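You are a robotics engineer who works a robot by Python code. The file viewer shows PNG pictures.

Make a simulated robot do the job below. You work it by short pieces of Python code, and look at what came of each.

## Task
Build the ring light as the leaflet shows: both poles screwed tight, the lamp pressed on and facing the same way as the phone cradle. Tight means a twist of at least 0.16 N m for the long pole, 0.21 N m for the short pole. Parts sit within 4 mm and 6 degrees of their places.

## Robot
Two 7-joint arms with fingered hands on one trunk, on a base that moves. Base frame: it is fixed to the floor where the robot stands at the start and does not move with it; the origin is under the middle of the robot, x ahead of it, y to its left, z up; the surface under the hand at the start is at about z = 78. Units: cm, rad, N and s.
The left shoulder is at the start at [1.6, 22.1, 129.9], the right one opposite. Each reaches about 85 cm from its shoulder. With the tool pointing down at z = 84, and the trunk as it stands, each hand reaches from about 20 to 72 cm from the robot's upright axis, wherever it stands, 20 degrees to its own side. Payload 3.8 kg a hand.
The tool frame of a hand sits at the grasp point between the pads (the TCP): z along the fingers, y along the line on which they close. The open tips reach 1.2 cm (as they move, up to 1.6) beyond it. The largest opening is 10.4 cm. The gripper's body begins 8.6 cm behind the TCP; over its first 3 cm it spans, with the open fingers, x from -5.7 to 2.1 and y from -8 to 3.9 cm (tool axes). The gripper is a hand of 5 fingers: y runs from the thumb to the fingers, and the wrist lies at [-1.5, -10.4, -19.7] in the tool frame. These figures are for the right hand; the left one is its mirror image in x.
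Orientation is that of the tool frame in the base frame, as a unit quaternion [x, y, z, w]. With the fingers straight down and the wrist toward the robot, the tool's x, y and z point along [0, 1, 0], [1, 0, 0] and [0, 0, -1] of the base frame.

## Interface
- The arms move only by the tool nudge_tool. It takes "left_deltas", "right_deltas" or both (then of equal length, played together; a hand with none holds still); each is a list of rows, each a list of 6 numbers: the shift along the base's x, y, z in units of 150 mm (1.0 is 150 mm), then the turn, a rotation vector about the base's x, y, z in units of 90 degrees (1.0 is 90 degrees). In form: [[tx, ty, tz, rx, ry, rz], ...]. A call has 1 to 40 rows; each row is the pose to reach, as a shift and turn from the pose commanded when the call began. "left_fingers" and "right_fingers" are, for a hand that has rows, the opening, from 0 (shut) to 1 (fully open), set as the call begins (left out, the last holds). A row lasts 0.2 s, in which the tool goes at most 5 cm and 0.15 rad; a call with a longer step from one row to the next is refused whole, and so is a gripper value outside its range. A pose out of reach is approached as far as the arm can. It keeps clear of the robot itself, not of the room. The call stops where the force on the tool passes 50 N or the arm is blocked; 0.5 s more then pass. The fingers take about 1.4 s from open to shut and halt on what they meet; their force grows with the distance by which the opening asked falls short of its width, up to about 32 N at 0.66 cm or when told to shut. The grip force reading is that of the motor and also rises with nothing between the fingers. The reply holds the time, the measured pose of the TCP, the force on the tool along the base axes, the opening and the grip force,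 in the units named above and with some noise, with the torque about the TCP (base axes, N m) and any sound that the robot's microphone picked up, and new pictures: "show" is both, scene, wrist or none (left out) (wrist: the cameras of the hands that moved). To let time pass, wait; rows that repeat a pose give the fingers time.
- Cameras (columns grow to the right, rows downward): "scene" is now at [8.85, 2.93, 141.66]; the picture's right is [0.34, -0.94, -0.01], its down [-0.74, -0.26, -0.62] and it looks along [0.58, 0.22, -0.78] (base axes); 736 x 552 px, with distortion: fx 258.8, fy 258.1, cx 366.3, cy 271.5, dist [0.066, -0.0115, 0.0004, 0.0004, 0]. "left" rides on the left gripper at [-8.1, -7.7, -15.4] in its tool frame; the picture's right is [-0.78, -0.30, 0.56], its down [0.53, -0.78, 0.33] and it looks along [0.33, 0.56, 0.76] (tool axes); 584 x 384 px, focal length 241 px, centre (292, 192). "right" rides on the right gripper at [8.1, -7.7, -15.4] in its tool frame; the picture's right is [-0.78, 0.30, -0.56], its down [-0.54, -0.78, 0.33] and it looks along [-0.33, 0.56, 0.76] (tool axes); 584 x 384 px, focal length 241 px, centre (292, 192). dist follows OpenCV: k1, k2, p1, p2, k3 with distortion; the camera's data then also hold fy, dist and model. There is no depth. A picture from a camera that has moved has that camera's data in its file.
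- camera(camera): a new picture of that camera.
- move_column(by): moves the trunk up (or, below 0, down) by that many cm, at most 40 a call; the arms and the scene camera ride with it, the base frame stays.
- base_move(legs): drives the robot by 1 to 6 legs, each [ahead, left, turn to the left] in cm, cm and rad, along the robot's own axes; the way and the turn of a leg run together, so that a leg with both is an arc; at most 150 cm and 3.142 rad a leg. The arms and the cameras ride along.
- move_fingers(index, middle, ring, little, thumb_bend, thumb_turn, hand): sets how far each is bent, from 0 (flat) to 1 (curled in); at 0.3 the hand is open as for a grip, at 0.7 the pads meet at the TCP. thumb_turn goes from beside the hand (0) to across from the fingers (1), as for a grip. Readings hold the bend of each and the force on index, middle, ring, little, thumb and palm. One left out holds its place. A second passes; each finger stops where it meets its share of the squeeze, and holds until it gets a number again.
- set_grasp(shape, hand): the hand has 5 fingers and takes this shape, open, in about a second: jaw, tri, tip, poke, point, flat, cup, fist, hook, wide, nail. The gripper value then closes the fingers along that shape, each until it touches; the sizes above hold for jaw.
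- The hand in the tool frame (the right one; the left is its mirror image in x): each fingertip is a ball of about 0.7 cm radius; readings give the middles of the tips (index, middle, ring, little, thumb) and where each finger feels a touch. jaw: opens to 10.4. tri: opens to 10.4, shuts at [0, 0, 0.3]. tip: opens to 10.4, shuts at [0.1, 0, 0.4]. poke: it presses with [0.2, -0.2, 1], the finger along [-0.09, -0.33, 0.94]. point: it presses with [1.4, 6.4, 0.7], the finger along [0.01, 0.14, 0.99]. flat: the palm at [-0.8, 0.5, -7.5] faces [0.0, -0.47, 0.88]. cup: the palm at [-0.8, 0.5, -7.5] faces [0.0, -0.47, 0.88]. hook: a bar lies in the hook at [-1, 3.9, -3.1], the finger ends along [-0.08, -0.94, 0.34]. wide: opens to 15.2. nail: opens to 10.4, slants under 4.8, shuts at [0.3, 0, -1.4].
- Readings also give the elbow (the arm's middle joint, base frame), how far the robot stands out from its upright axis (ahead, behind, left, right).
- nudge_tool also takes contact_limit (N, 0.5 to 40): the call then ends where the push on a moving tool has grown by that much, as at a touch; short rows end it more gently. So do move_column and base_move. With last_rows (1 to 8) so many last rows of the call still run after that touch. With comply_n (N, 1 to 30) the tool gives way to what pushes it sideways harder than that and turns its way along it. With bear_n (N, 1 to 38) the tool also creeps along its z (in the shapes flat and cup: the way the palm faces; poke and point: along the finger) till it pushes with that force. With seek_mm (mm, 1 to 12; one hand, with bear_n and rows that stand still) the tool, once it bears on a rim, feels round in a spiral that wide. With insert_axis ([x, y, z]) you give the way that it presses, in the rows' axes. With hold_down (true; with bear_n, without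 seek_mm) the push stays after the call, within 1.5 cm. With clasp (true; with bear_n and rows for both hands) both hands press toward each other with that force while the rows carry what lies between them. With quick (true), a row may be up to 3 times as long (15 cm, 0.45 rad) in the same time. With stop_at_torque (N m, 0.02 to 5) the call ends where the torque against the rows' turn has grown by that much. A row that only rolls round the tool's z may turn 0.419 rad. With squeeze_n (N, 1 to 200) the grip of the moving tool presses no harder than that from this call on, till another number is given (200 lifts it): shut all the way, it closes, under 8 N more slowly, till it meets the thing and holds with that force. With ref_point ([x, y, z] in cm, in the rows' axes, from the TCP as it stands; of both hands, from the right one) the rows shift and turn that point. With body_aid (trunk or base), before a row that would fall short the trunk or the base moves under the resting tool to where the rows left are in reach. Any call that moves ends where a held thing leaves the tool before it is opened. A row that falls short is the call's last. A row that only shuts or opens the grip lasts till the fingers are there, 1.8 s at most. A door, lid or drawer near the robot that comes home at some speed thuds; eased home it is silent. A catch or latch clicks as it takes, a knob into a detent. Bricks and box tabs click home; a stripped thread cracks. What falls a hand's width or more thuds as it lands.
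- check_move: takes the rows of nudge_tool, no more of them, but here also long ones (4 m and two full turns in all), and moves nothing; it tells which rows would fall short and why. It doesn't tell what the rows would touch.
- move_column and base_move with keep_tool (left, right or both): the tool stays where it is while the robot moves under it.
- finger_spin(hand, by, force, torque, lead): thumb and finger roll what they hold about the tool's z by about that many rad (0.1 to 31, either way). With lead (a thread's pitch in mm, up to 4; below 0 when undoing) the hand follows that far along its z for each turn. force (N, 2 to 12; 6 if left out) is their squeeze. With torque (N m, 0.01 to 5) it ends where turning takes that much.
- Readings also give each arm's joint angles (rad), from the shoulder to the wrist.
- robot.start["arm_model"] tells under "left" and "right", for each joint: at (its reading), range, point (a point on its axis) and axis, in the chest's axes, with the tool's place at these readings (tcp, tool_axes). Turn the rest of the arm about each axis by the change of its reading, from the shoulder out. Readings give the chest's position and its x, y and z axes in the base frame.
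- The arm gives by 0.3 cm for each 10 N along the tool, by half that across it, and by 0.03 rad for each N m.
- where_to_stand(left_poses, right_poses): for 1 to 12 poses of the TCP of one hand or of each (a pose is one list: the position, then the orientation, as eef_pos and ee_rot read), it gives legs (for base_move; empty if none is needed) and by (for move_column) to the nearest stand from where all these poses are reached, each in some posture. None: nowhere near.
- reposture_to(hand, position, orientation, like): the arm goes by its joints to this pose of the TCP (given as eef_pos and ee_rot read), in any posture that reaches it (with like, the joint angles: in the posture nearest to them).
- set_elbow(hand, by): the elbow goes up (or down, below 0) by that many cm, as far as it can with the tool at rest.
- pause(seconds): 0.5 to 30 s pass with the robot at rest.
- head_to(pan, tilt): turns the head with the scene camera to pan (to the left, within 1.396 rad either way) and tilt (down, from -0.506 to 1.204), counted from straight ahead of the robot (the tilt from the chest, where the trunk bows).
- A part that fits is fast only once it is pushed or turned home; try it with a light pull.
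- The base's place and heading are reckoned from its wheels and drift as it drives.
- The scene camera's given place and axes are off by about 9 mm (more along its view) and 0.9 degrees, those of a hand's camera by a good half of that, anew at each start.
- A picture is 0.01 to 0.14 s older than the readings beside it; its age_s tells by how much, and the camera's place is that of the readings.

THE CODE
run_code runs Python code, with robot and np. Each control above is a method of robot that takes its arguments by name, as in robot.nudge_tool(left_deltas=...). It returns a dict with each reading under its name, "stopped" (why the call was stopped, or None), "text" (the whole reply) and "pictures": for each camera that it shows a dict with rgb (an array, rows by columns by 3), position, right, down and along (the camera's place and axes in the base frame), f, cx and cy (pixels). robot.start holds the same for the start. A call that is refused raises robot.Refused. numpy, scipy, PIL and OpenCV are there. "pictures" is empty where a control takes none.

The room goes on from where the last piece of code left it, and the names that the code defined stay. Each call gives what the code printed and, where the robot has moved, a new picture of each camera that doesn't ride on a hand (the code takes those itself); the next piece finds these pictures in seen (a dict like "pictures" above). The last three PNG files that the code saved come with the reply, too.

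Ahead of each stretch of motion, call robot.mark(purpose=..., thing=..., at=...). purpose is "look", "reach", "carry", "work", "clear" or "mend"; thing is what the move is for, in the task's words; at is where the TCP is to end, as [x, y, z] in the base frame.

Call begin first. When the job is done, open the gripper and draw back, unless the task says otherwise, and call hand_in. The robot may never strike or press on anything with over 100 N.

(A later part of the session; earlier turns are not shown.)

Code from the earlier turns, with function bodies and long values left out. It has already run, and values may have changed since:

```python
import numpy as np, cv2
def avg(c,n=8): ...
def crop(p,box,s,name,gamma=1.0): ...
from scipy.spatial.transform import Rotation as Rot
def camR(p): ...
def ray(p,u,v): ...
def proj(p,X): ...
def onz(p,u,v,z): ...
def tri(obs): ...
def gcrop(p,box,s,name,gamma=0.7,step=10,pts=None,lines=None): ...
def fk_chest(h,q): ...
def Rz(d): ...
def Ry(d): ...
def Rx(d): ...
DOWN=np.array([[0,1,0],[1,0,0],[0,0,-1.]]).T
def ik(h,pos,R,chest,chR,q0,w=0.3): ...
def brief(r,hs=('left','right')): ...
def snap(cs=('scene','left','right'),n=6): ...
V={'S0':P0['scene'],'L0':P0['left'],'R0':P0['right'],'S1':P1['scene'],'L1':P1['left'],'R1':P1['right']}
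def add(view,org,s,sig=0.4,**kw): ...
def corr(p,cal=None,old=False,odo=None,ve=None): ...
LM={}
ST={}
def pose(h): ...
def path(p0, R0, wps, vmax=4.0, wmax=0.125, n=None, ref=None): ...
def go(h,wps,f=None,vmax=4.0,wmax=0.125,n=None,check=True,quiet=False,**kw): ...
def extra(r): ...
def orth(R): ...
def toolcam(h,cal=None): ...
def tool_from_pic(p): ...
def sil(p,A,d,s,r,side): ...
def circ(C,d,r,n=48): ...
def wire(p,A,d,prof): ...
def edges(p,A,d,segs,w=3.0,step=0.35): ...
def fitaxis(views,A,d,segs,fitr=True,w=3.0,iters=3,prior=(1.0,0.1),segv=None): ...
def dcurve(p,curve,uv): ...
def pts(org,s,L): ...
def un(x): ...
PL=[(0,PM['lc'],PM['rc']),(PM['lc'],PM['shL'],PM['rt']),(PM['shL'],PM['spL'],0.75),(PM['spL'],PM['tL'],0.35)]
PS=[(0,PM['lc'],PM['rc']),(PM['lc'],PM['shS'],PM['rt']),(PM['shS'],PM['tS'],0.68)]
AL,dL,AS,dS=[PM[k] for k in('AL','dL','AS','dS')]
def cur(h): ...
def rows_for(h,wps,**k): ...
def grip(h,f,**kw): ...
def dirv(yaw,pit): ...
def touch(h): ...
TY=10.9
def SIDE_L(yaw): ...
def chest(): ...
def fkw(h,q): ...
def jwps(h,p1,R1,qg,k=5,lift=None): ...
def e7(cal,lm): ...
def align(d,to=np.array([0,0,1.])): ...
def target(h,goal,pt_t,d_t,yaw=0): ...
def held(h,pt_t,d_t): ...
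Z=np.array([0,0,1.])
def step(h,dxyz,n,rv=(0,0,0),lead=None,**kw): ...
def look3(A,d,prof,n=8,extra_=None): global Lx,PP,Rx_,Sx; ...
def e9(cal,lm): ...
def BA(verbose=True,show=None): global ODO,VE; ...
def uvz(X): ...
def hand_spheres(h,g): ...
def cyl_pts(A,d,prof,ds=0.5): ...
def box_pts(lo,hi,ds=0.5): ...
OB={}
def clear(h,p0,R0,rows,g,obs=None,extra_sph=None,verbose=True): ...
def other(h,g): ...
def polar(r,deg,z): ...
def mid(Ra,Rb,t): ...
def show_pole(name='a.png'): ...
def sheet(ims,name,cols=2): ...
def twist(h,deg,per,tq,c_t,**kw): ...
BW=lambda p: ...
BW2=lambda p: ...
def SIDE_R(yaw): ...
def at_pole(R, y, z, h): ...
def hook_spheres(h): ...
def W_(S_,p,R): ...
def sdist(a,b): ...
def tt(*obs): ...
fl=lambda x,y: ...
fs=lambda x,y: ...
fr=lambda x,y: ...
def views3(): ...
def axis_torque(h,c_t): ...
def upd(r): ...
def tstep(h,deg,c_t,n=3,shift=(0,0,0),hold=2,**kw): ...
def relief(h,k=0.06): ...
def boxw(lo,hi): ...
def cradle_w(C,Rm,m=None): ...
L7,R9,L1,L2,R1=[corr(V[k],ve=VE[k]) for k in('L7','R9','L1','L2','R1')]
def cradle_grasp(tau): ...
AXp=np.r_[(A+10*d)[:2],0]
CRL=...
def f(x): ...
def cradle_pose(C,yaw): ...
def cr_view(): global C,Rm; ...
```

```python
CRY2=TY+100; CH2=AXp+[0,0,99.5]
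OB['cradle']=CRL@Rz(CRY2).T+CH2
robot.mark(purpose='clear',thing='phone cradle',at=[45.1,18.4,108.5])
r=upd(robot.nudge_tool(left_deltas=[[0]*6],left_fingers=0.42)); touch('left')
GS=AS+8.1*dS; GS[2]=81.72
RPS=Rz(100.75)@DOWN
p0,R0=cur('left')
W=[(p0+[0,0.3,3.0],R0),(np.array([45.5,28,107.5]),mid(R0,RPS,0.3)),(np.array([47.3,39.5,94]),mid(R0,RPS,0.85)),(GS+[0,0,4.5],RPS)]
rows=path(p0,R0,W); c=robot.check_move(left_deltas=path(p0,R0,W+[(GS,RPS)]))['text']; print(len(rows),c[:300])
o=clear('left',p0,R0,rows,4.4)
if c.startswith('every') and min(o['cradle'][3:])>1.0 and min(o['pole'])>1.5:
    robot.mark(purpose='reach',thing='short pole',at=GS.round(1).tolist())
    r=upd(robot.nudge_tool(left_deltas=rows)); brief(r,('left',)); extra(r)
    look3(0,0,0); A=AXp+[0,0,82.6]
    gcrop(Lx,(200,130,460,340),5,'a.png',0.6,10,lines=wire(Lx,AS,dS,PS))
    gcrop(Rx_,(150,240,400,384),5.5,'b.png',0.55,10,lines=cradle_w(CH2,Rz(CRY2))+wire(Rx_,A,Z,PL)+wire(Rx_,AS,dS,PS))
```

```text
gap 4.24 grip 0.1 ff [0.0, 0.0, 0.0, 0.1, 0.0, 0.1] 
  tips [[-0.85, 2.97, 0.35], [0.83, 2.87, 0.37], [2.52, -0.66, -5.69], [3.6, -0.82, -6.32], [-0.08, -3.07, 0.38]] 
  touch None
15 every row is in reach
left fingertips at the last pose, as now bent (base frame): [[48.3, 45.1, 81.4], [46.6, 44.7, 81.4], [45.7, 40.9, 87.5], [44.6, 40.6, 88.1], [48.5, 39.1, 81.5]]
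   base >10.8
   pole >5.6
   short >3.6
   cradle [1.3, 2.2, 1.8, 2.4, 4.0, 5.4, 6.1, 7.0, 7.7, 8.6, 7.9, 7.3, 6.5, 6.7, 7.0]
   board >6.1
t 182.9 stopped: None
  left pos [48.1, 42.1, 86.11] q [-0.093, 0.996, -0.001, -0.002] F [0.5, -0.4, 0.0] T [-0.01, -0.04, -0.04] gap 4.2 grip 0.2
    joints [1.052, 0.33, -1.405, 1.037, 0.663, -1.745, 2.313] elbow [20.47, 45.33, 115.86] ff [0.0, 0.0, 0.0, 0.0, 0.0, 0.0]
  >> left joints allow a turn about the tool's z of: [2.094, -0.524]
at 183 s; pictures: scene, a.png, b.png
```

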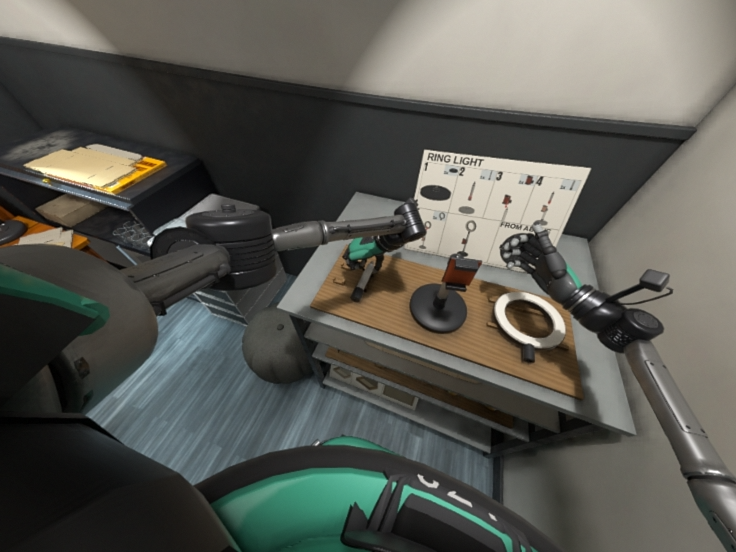

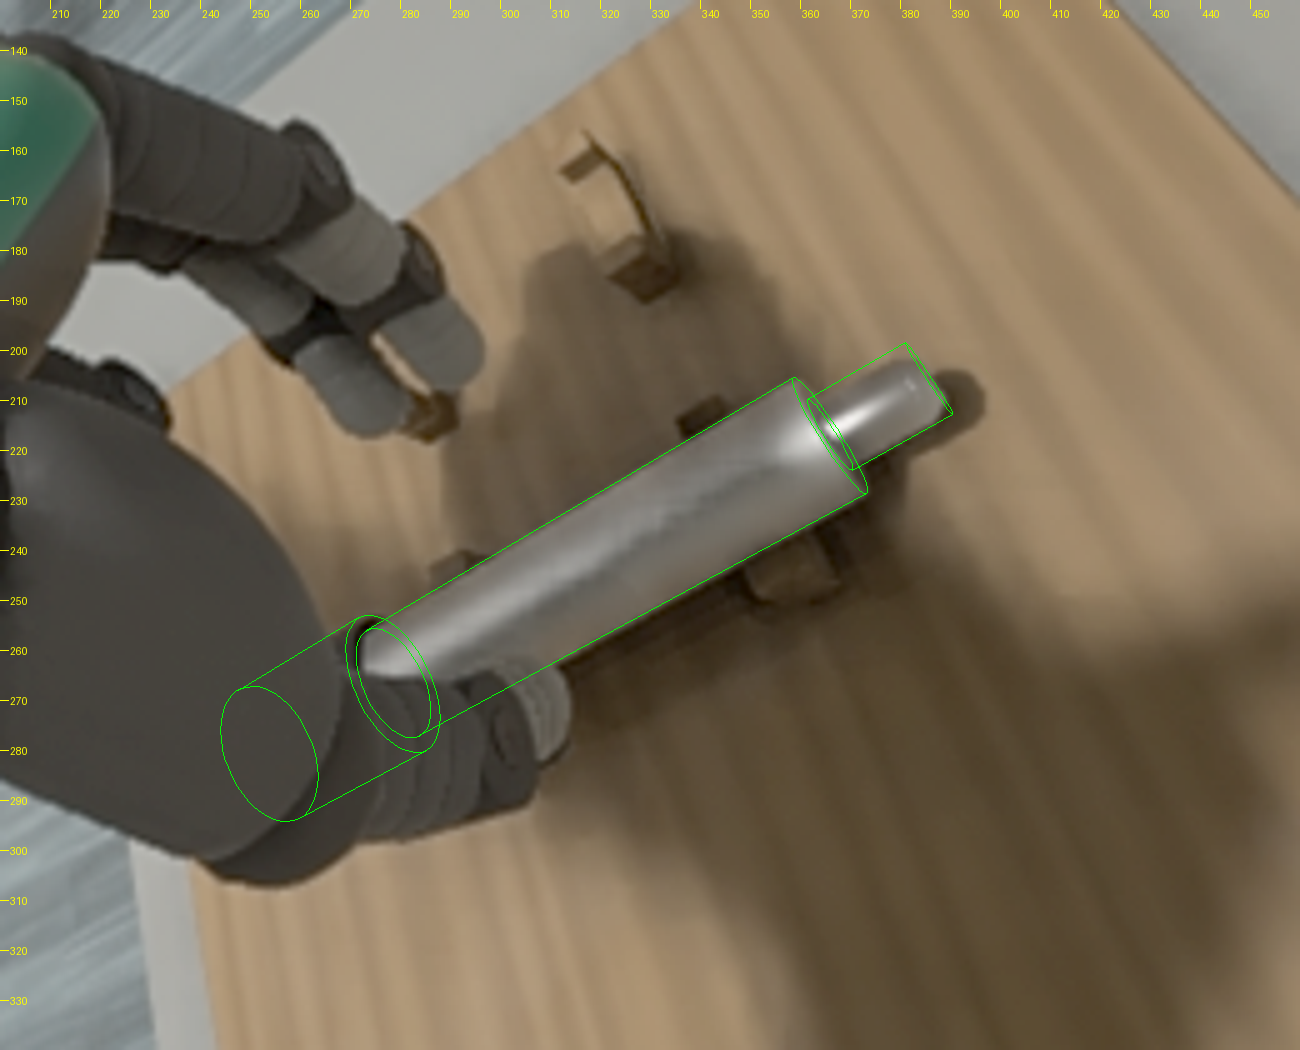

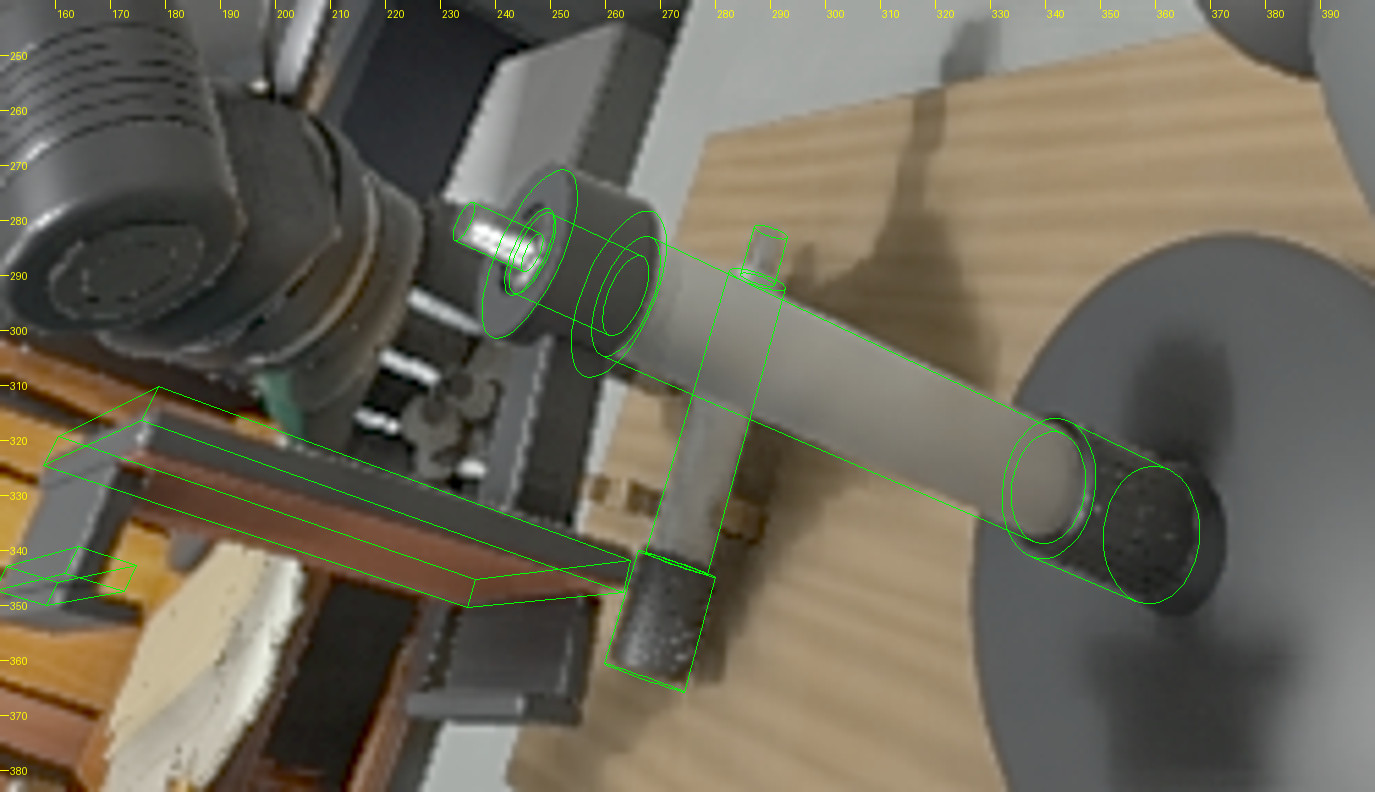

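```python
r=go('left',[(GS+[0,0,0.03],RPS)],vmax=2.0); p,R=cur('left'); print(p-GS,np.array(ST['left_eef_pos'])-GS)
e=GS-(p+np.array(ST['left_eef_pos']))/2
if np.abs(e).max()<0.1: e=e*0
r=upd(robot.nudge_tool(left_deltas=[list(e/15)+[0,0,0]]*6,left_fingers=0.0,squeeze_n=10)); brief(r,('left',)); touch('left'); extra(r)
look3(0,0,0); gcrop(Lx,(190,130,420,330),5,'a.png',0.6,10,lines=wire(Lx,AS,dS,PS))
```

```text
t 184.3 stopped: None
  left pos [47.96, 42.11, 82.0] q [-0.093, 0.996, 0.0, 0.001] F [-1.3, -0.8, 0.6] T [0.01, 0.02, 0.0] gap 4.2 grip 0.0
    joints [1.018, 0.258, -1.45, 0.883, 0.654, -1.63, 2.32] elbow [20.44, 42.99, 114.57] ff [0.1, 0.0, 0.1, 0.0, 0.0, 0.1]
  >> left joints allow a turn about the tool's z of: [2.094, -0.349]
[-0.07  -0.123  0.153] [-0.081 -0.121  0.28 ]
t 186.0 stopped: None
  left pos [47.98, 42.28, 81.64] q [-0.094, 0.996, 0.0, 0.001] F [0.0, 1.6, -0.5] T [0.03, -0.01, 0.04] gap 1.51 grip 10.0
    joints [1.016, 0.251, -1.45, 0.866, 0.651, -1.62, 2.316] elbow [20.44, 42.83, 114.62] ff [6.8, 4.5, 0.0, 0.1, 9.7, 0.1]
  gap 1.51 grip 10.0 ff [6.8, 4.5, 0.0, 0.1, 9.7, 0.1] 
  tips [[-1.01, 1.38, 0.55], [0.83, 1.47, 0.37], [2.41, -0.64, -6.05], [3.43, -0.85, -6.58], [-0.06, -1.79, 0.28]] 
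  touch [[-0.99, 0.94, 0.51], [0.9, 0.91, 0.41], None, None, [-0.04, -1.26, 0.22]]
  >> left joints allow a turn about the tool's z of: [2.094, -0.349]
at 186 s; pictures: scene, a.png
```

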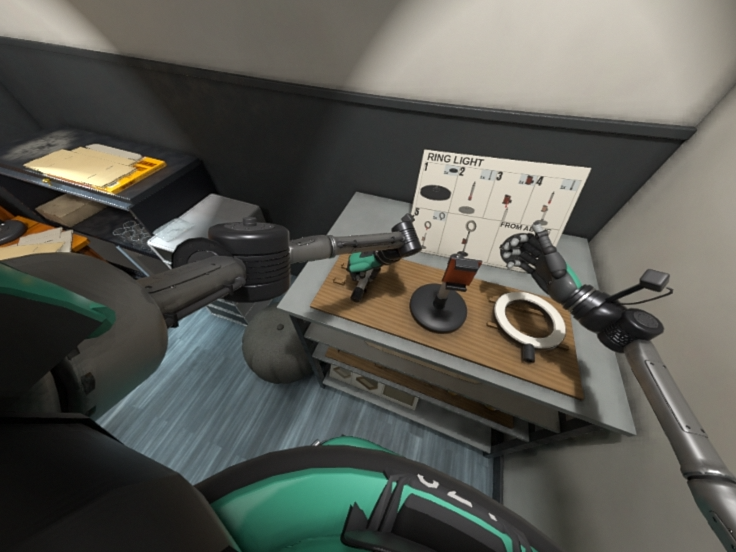

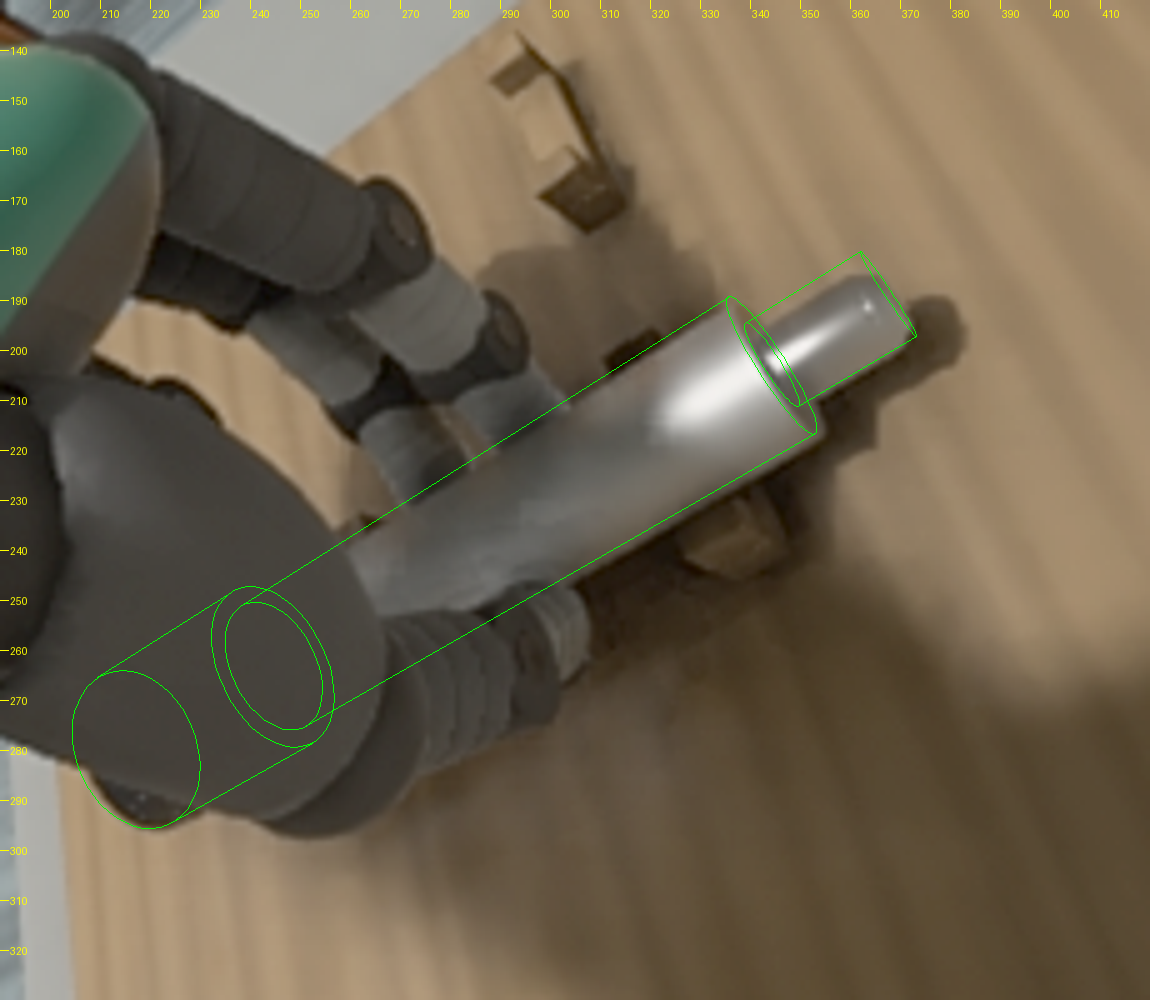

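```python
p0,R0=cur('left'); print(R0.T@(AS-p0))
HOLD=np.array([8.05,-0.17,0.33])
ex=np.array([[HOLD[0]-t,HOLD[1],HOLD[2],1.41 if t<3.4 else 1.12] for t in np.arange(1.0,14.5,0.7)])
ok=False
for yaw in (-80,-90,-70):
    Rt=SIDE_L(yaw); pt=AXp+[0,0,102.7]-Rt@HOLD
    Wj=jwps('left',pt,Rt,[0.3,0.2,-0.4,1.7,1.6,-0.6,0.0])
    xy=[(47.5,42),(47,38),(47.5,32),(49,25)]; zz=[91,100,107.5,111.3]
    W=[(p0+[0,0,3.5],R0)]+[(np.r_[xy[i],zz[i]],Wj[i][1]) for i in range(4)]+[(pt,Rt)]
    rows=path(p0,R0,W); c=robot.check_move(left_deltas=path(p0,R0,W+[(pt-[0,0,2.5],Rt)]))['text']; print(yaw,len(rows),c[:300])
    if c.startswith('every'): ok=True; break
o=clear('left',p0,R0,rows+[list(np.array(rows[-1])-[0,0,2.3/15,0,0,0])],2,{'cradle':OB['cradle'],'right':W_(hook_spheres('right'),*cur('right'))})
o=clear('left',p0,R0,rows,2,{'pole':OB['pole'],'cradle':OB['cradle']},extra_sph=ex)
```

```text
[ 8.21  -0.006  0.217]
-80 25 every row is in reach
left fingertips at the last pose, as now bent (base frame): [[51.7, 20.9, 109.4], [51.7, 21.0, 107.5], [47.4, 26.2, 106.0], [47.1, 26.8, 104.9], [48.6, 20.0, 108.4]]
   cradle [6.3, 7.5, 9.5, 11.8, 14.1, 16.4, 17.4, 17.7, 17.3, 16.4, 15.5, 14.7, 13.9, 12.7, 11.4, 10.3, 9.3, 8.3, 7.5, 7.1, 6.5, 6.2, 5.6, 5.0, 4.6, 2.6]
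   right >11.0
   board [2.9, 5.4, 6.7, 7.5, 8.2, 8.8, 9.7, 11.1, 12.7, 14.5, 16.4, 18.3, 20.1, 21.8, 23.0, 24.0, 24.9, 25.9, 26.7, 27.0, 27.0, 26.8, 26.6, 26.2, 26.0, 23.8]
   pole [7.1, 8.6, 11.5, 14.1, 16.3, 17.3, 17.9, 17.4, 16.4, 15.2, 14.1, 13.1, 12.7, 12.4, 12.5, 12.1, 11.2, 10.0, 8.2, 6.3, 4.7, 3.4, 2.5, 2.0, 1.9]
   cradle [6.3, 7.5, 9.5, 11.8, 14.1, 16.4, 17.4, 17.7, 16.4, 14.9, 13.5, 12.4, 11.9, 11.9, 11.2, 10.2, 8.9, 7.0, 5.0, 3.1, 2.1, 2.0, 2.5, 3.0, 3.1]
   board [2.3, 4.8, 6.4, 7.4, 8.2, 8.8, 9.7, 11.1, 12.7, 14.3, 15.9, 17.3, 18.5, 19.8, 21.0, 22.0, 22.7, 23.5, 24.2, 24.4, 24.2, 24.0, 23.7, 23.4, 23.3]
at 186 s; pictures: scene
```

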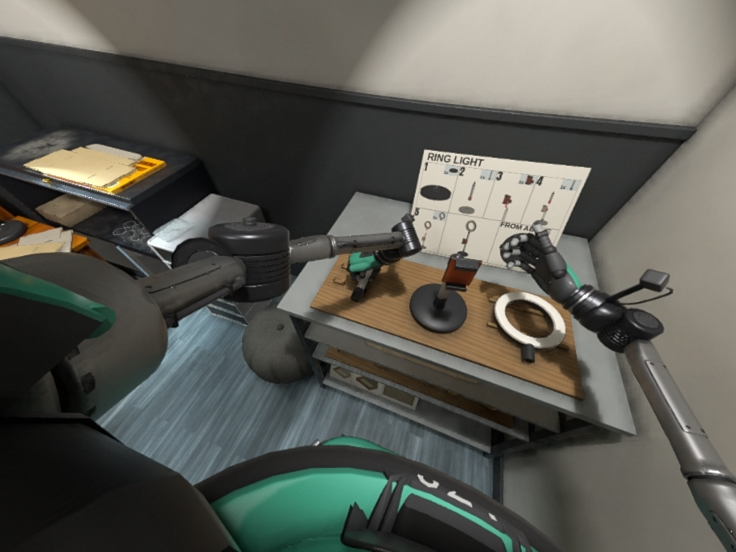

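```python
xy=[(48.3,42),(49,38.5),(50,33),(50.8,25.5)]
W=[(p0+[0,0,3.5],R0)]+[(np.r_[xy[i],zz[i]],Wj[i][1]) for i in range(4)]+[(pt,Rt)]
rows=path(p0,R0,W); c=robot.check_move(left_deltas=rows)['text']; print(len(rows),c[:100])
o=clear('left',p0,R0,rows,2,{'pole':OB['pole'],'cradle':OB['cradle']},extra_sph=ex)
if c.startswith('every'):
    robot.mark(purpose='carry',thing='short pole',at=pt.round(1).tolist())
    r=upd(robot.nudge_tool(left_deltas=rows,squeeze_n=14)); brief(r,('left',)); extra(r); touch('left')
    look3(0,0,0,n=12); p,R=cur('left'); A2=p+R@HOLD; d2=-R[:,0]; print(A2-AXp,d2); A=AXp+[0,0,82.6]
    gcrop(Lx,(150,160,400,340),5.5,'a.png',0.55,10,lines=wire(Lx,A,Z,PL)+wire(Lx,A2,d2,PS))
    gcrop(Rx_,(20,150,290,330),5,'b.png',0.55,10,lines=wire(Rx_,A,Z,PL)+wire(Rx_,A2,d2,PS))
    gcrop(Sx,(420,160,520,290),8,'c.png',0.55,10,lines=wire(Sx,A,Z,PL)+wire(Sx,A2,d2,PS))
```

```text
25 every row is in reach
left fingertips at the last pose, as now bent (base frame): [[51.7, 20.9, 111.
   pole [7.1, 8.6, 11.4, 14.1, 16.3, 17.3, 17.8, 17.6, 16.8, 15.7, 14.7, 14.0, 13.6, 13.5, 13.3, 12.9, 11.8, 9.9, 7.8, 5.9, 4.3, 3.2, 2.4, 2.0, 1.9]
   cradle >3.1
   board [2.3, 4.8, 6.4, 7.4, 8.2, 8.8, 9.7, 11.1, 12.7, 14.3, 15.9, 17.3, 18.5, 19.8, 21.0, 22.0, 22.7, 23.5, 24.2, 24.4, 24.2, 24.0, 23.7, 23.4, 23.3]
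t 191.5 stopped: None
  left pos [50.38, 20.82, 110.87] q [0.402, 0.581, -0.399, 0.584] F [0.5, 0.7, -0.8] T [0.05, 0.01, 0.02] gap 1.51 grip 13.9
    joints [0.3, 0.559, -0.614, 1.862, 1.002, -0.178, 1.192] elbow [4.2, 49.37, 106.12] ff [7.8, 6.2, 0.1, 0.1, 13.8, 0.0]
  >> left joints allow a turn about the tool's z of: [6.283, -2.793]
  gap 1.51 grip 13.9 ff [7.8, 6.2, 0.1, 0.1, 13.8, 0.0] 
  tips [[-0.87, 1.37, 0.48], [0.84, 1.35, 0.37], [2.48, -0.43, -6.54], [3.69, -0.52, -7.18], [-0.06, -1.79, 0.28]] 
  touch [[-0.93, 0.92, 0.41], [0.71, 0.86, 0.41], None, None, [-0.02, -1.2, 0.29]]
[  0.088   0.086 102.695] [-0.005 -0.003  1.   ]
at 192 s; pictures: scene, a.png, b.png, c.png
```

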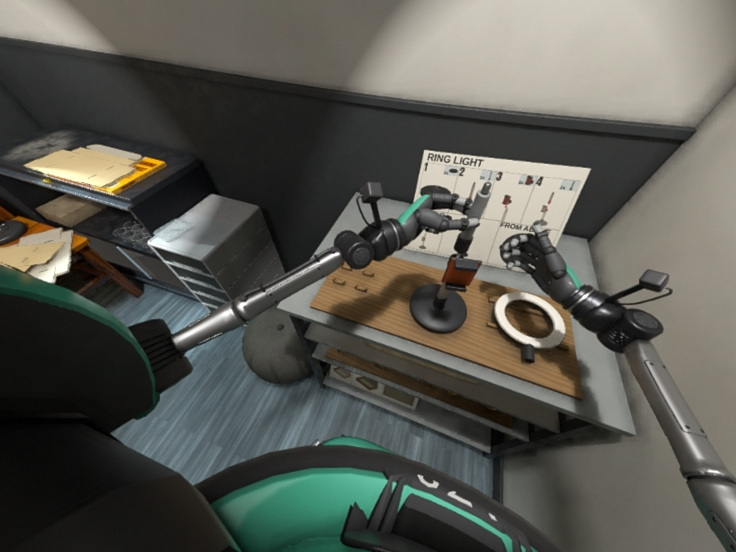

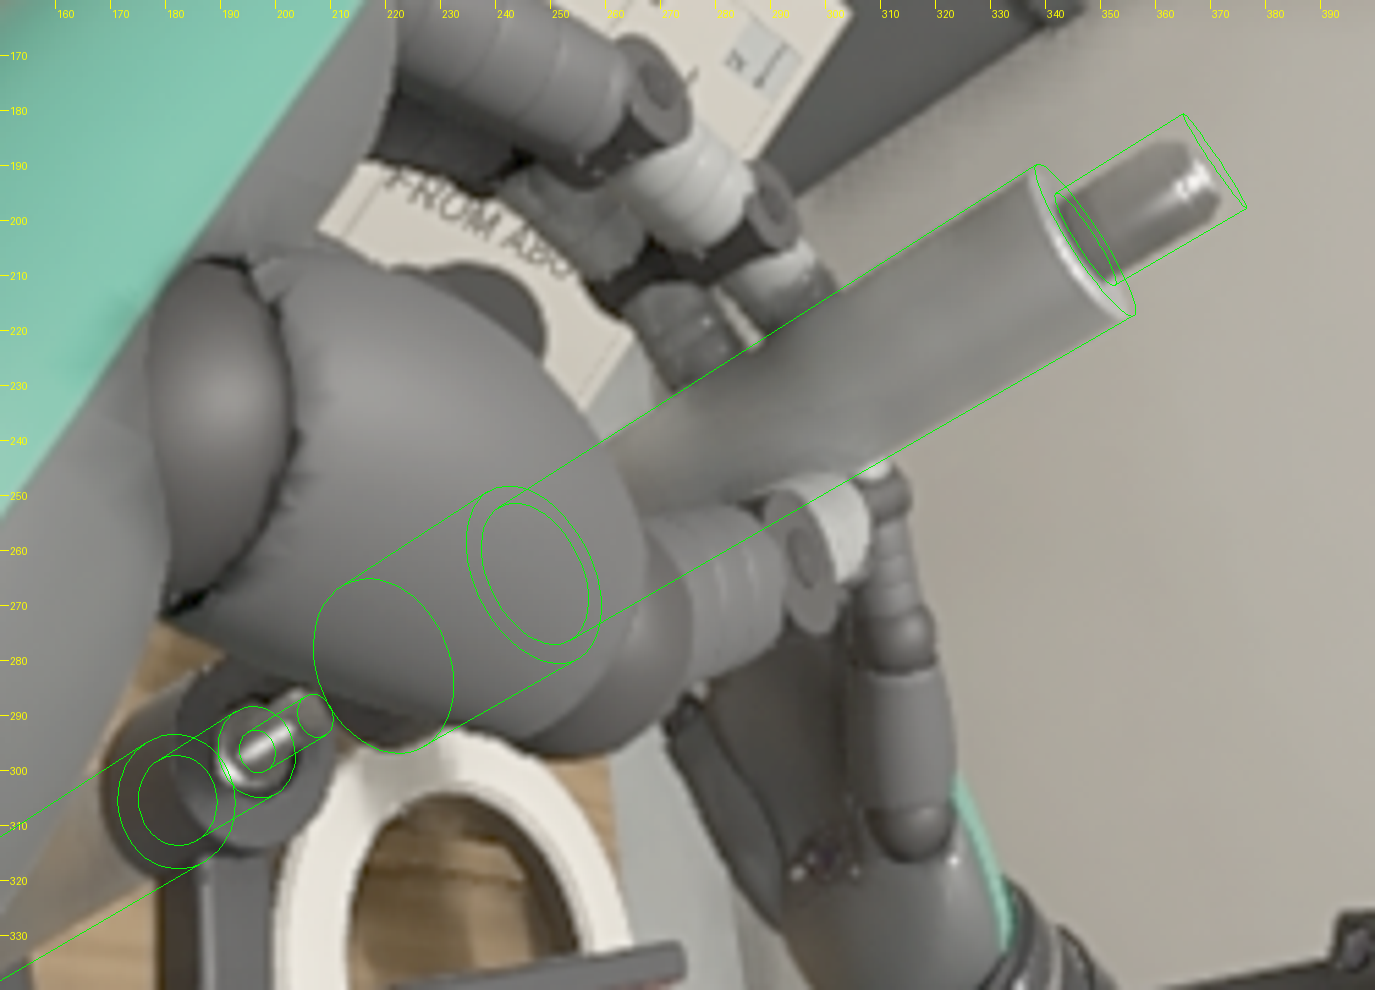

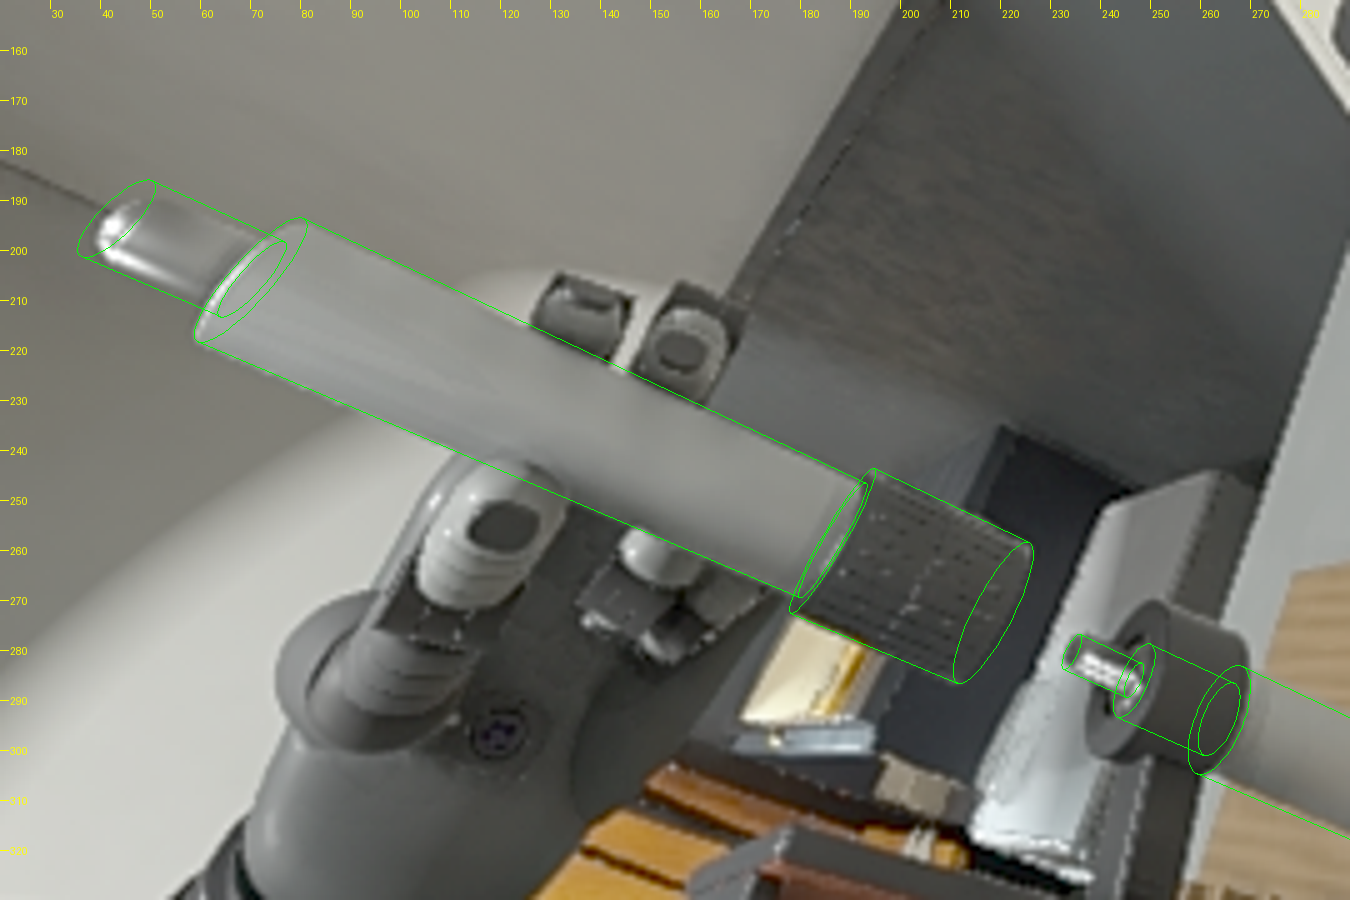

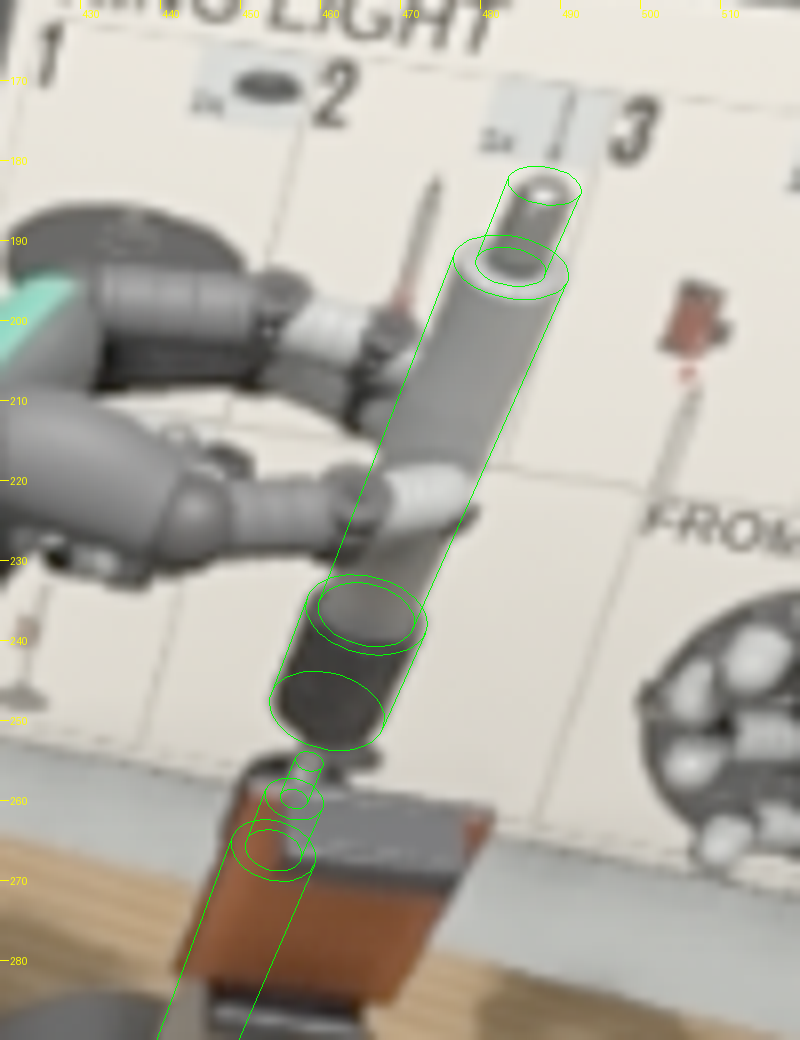

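```python
robot.mark(purpose='carry',thing='short pole',at=[50.3,20.8,108.4])
r=step('left',[0,0,-2.8],14,lead=[-0.07,-0.04,0],contact_limit=4); touch('left')
def sp_view():
    global A2,d2
    look3(0,0,0); p,R=cur('left'); A2=p+R@HOLD; d2=-R[:,0]; print(A2-AXp,d2); A=AXp+[0,0,82.6]
    gcrop(Rx_,(170,225,290,320),9,'a.png',0.5,10,lines=wire(Rx_,A,Z,PL)+wire(Rx_,A2,d2,PS))
    gcrop(Lx,(170,250,270,330),9,'b.png',0.5,10,lines=wire(Lx,A,Z,PL)+wire(Lx,A2,d2,PS))
sp_view()
```

```text
t 194.7 stopped: None
  left pos [50.3, 20.84, 108.11] q [0.402, 0.581, -0.399, 0.585] F [0.6, -0.6, 1.7] T [-0.02, -0.03, -0.03] gap 1.51 grip 13.8
    joints [0.349, 0.614, -0.737, 1.799, 1.072, -0.049, 1.168] elbow [4.44, 51.05, 107.06] ff [8.0, 6.2, 0.0, 0.0, 13.7, 0.1]
  >> left joints allow a turn about the tool's z of: [6.283, -2.967]
  gap 1.51 grip 13.8 ff [8.0, 6.2, 0.0, 0.0, 13.7, 0.1] 
  tips [[-0.87, 1.37, 0.48], [0.84, 1.35, 0.37], [2.48, -0.43, -6.54], [3.69, -0.52, -7.18], [-0.07, -1.82, 0.35]] 
  touch [[-0.79, 0.9, 0.39], [0.83, 0.8, 0.41], None, None, [-0.07, -1.33, 0.36]]
[ -0.107  -0.133 100.138] [-0.007  0.001  1.   ]
at 195 s; pictures: scene, a.png, b.png
```

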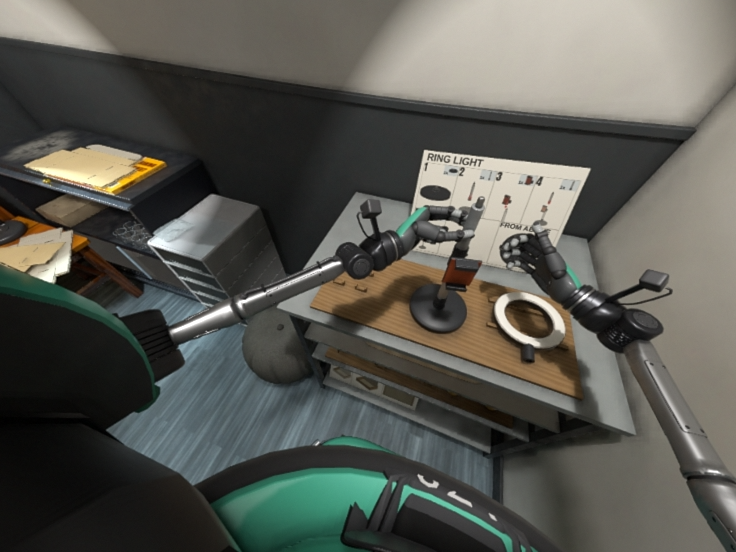

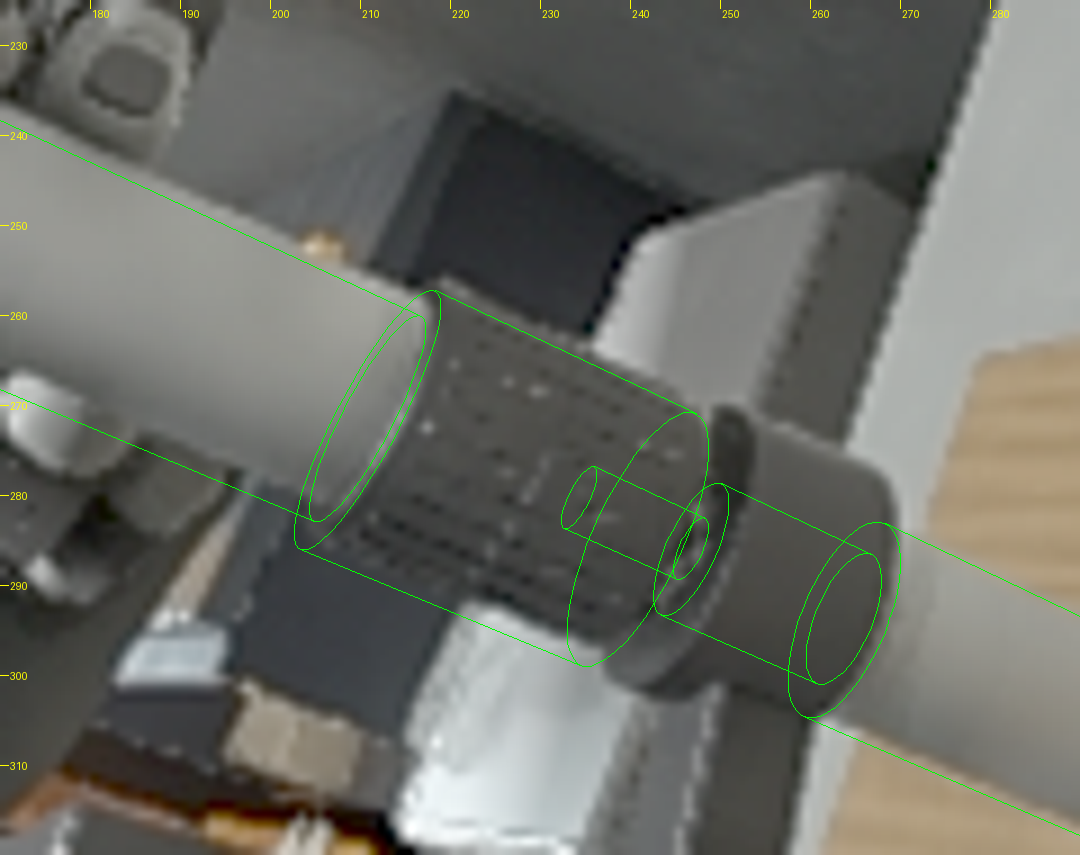

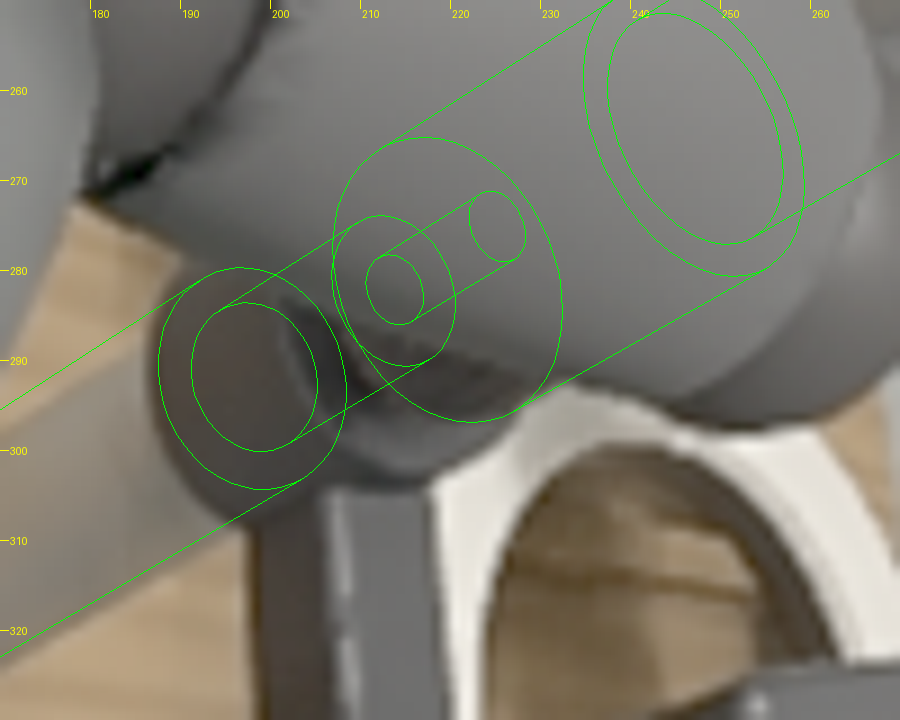

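```python
A2f,d2f,_=fitaxis([Lx,Rx_,Sx],A2,d2,[(9.5,12.8,1.1),(3.6,7,1.1)],fitr=False,w=2.5,segv=lambda iv,e:(iv!=0 or e[0]==0))
TOP=A2f+14*d2f; print(TOP)
OB['short']=cyl_pts(AXp+[0,0,100.1],Z,PS)
RT=Rz(TY+25)@DOWN
p0,R0=cur('right'); pt=np.r_[TOP[:2],117.6]
Wj=jwps('right',pt,RT,[0.8,0.1,-0.5,1.8,0.4,-1.8,0.2],k=4)
W=[(np.array([54.5,11.5,107]),Wj[0][1]),(np.array([53,12.5,113.5]),Wj[1][1]),(np.array([51.3,16,118]),Wj[2][1]),(pt,RT)]
rows=path(p0,R0,W); c=robot.check_move(right_deltas=path(p0,R0,W+[(pt-[0,0,3.5],RT)]))['text']; print(len(rows),c[:300])
o=clear('right',p0,R0,rows,3.6,dict(OB,left=other('left',2)))
q=np.array(ST['right_joint angles'])
for rw in rows[::2]:
    q,e,pp=ik('right',p0+np.array(rw[:3])*15,Rot.from_rotvec(np.array(rw[3:])*np.pi/2).as_matrix()@R0,*chest(),q); print(q.round(2),round(e,2),pp[3].round(0),pp[5].round(0))
```

```text
n 69 med 0.23 A [ 50.497  20.601 100.14 ] d [-0.039 -0.006  0.999] r [1.071 1.101]
[ 49.953  20.52  114.13 ]
17 every row is in reach
right fingertips at the last pose, as now bent (base frame): [[52.0, 22.9, 115.8], [53.4, 21.7, 115.1], [53.9, 19.9, 115.6], [54.2, 17.8, 117.1], [50.7, 27.2, 118.3]]
   base >16.2
   pole >7.2
   short [6.3, 6.9, 7.4, 7.9, 7.5, 7.0, 6.4, 5.7, 5.1, 4.7, 4.0, 3.6, 3.1, 2.6, 2.4, 2.3, 2.3]
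   cradle >6.3
   left >6.6
   board >16.6
[ 0.32  0.4  -0.27  1.3   2.03 -0.81 -0.06] 0.0 [ 18. -18. 105.] [ 49.  -9. 100.]
[ 0.43  0.48 -0.32  1.3   1.99 -0.95 -0.07] 0.0 [ 21. -20. 107.] [ 52. -10. 105.]
[ 0.58  0.53 -0.38  1.28  1.94 -1.11 -0.09] 0.0 [ 24. -20. 110.] [ 55. -11. 111.]
[ 0.71  0.59 -0.46  1.37  1.82 -1.19 -0.02] 0.0 [ 26. -21. 112.] [ 56.  -9. 118.]
[ 0.86  0.61 -0.54  1.43  1.71 -1.29  0.03] 0.0 [ 28. -21. 115.] [ 56.  -6. 125.]
[ 0.99  0.62 -0.64  1.56  1.52 -1.34  0.19] 0.0 [ 30. -21. 118.] [ 53.  -2. 132.]
[ 1.12  0.57 -0.75  1.65  1.32 -1.41  0.32] 0.0 [ 32. -19. 120.] [ 50.   3. 136.]
[ 1.2   0.51 -0.87  1.75  1.06 -1.48  0.53] 0.0 [ 33. -17. 122.] [ 45.   9. 137.]
[ 1.25  0.45 -0.97  1.77  0.92 -1.55  0.63] 0.0 [ 33. -15. 123.] [ 42.  13. 137.]
at 195 s; pictures: scene
```

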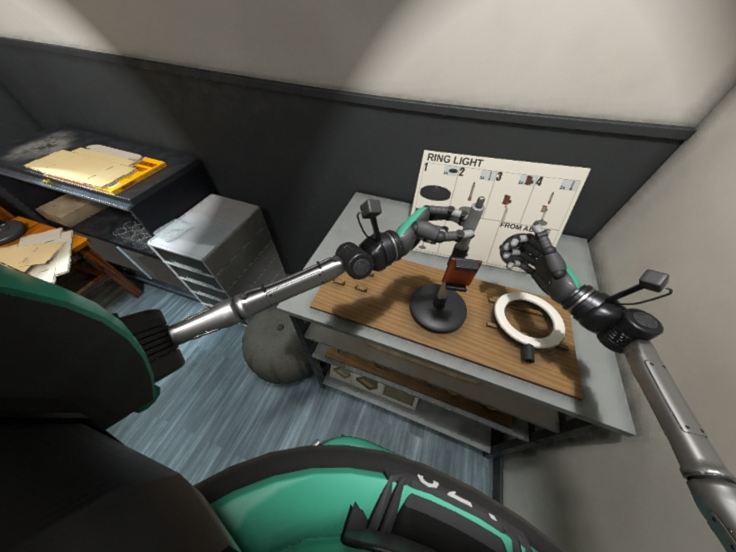

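```python
R0c=corr(V['R0'],old=True); S1=corr(V['S1']); S0c=corr(V['S0'],old=True)
X,e=tri([(L7,1446/3.5,540/3.5),(R0c,150+830/3,140/3),(S0c,380+391/2.4,254/2.4)]); print(X,uvz(X),e)
print('table right edge',uvz(LM['tNR']))
for uv in [(447,416),(458,478)]: print('floor line',uvz(onz(S0c,*uv,0)))
for uv in [(500,458),(502,510)]: print('floor line',uvz(onz(Sx,*uv,0)))
print('elbow',uvz(ST['right_elbow']),ST['stands out'],uvz([-0.06,12.18,0]))
gcrop(Sx,(440,380,736,552),4,'a.png',0.6,20)
gcrop(Lx,(300,200,584,384),4,'b.png',0.6,20)
```

```text
[103.434 -12.778 112.255] [ 99.152 -32.107 112.255] [[0.1, -0.8], [-0.5, 1.1], [0.3, -0.2]]
table right edge [ 39.185 -30.83   78.103]
floor line [ 42.552 -30.722   0.   ]
floor line [ 20.699 -34.007   0.   ]
floor line [ 42.316 -33.932  -0.   ]
floor line [ 25.681 -34.855  -0.   ]
elbow [ 13.86  -20.837 104.72 ] [62.6, 33.6, 45.2, 39.0] [ 2.244 11.972  0.   ]
at 195 s; pictures: a.png, b.png
```

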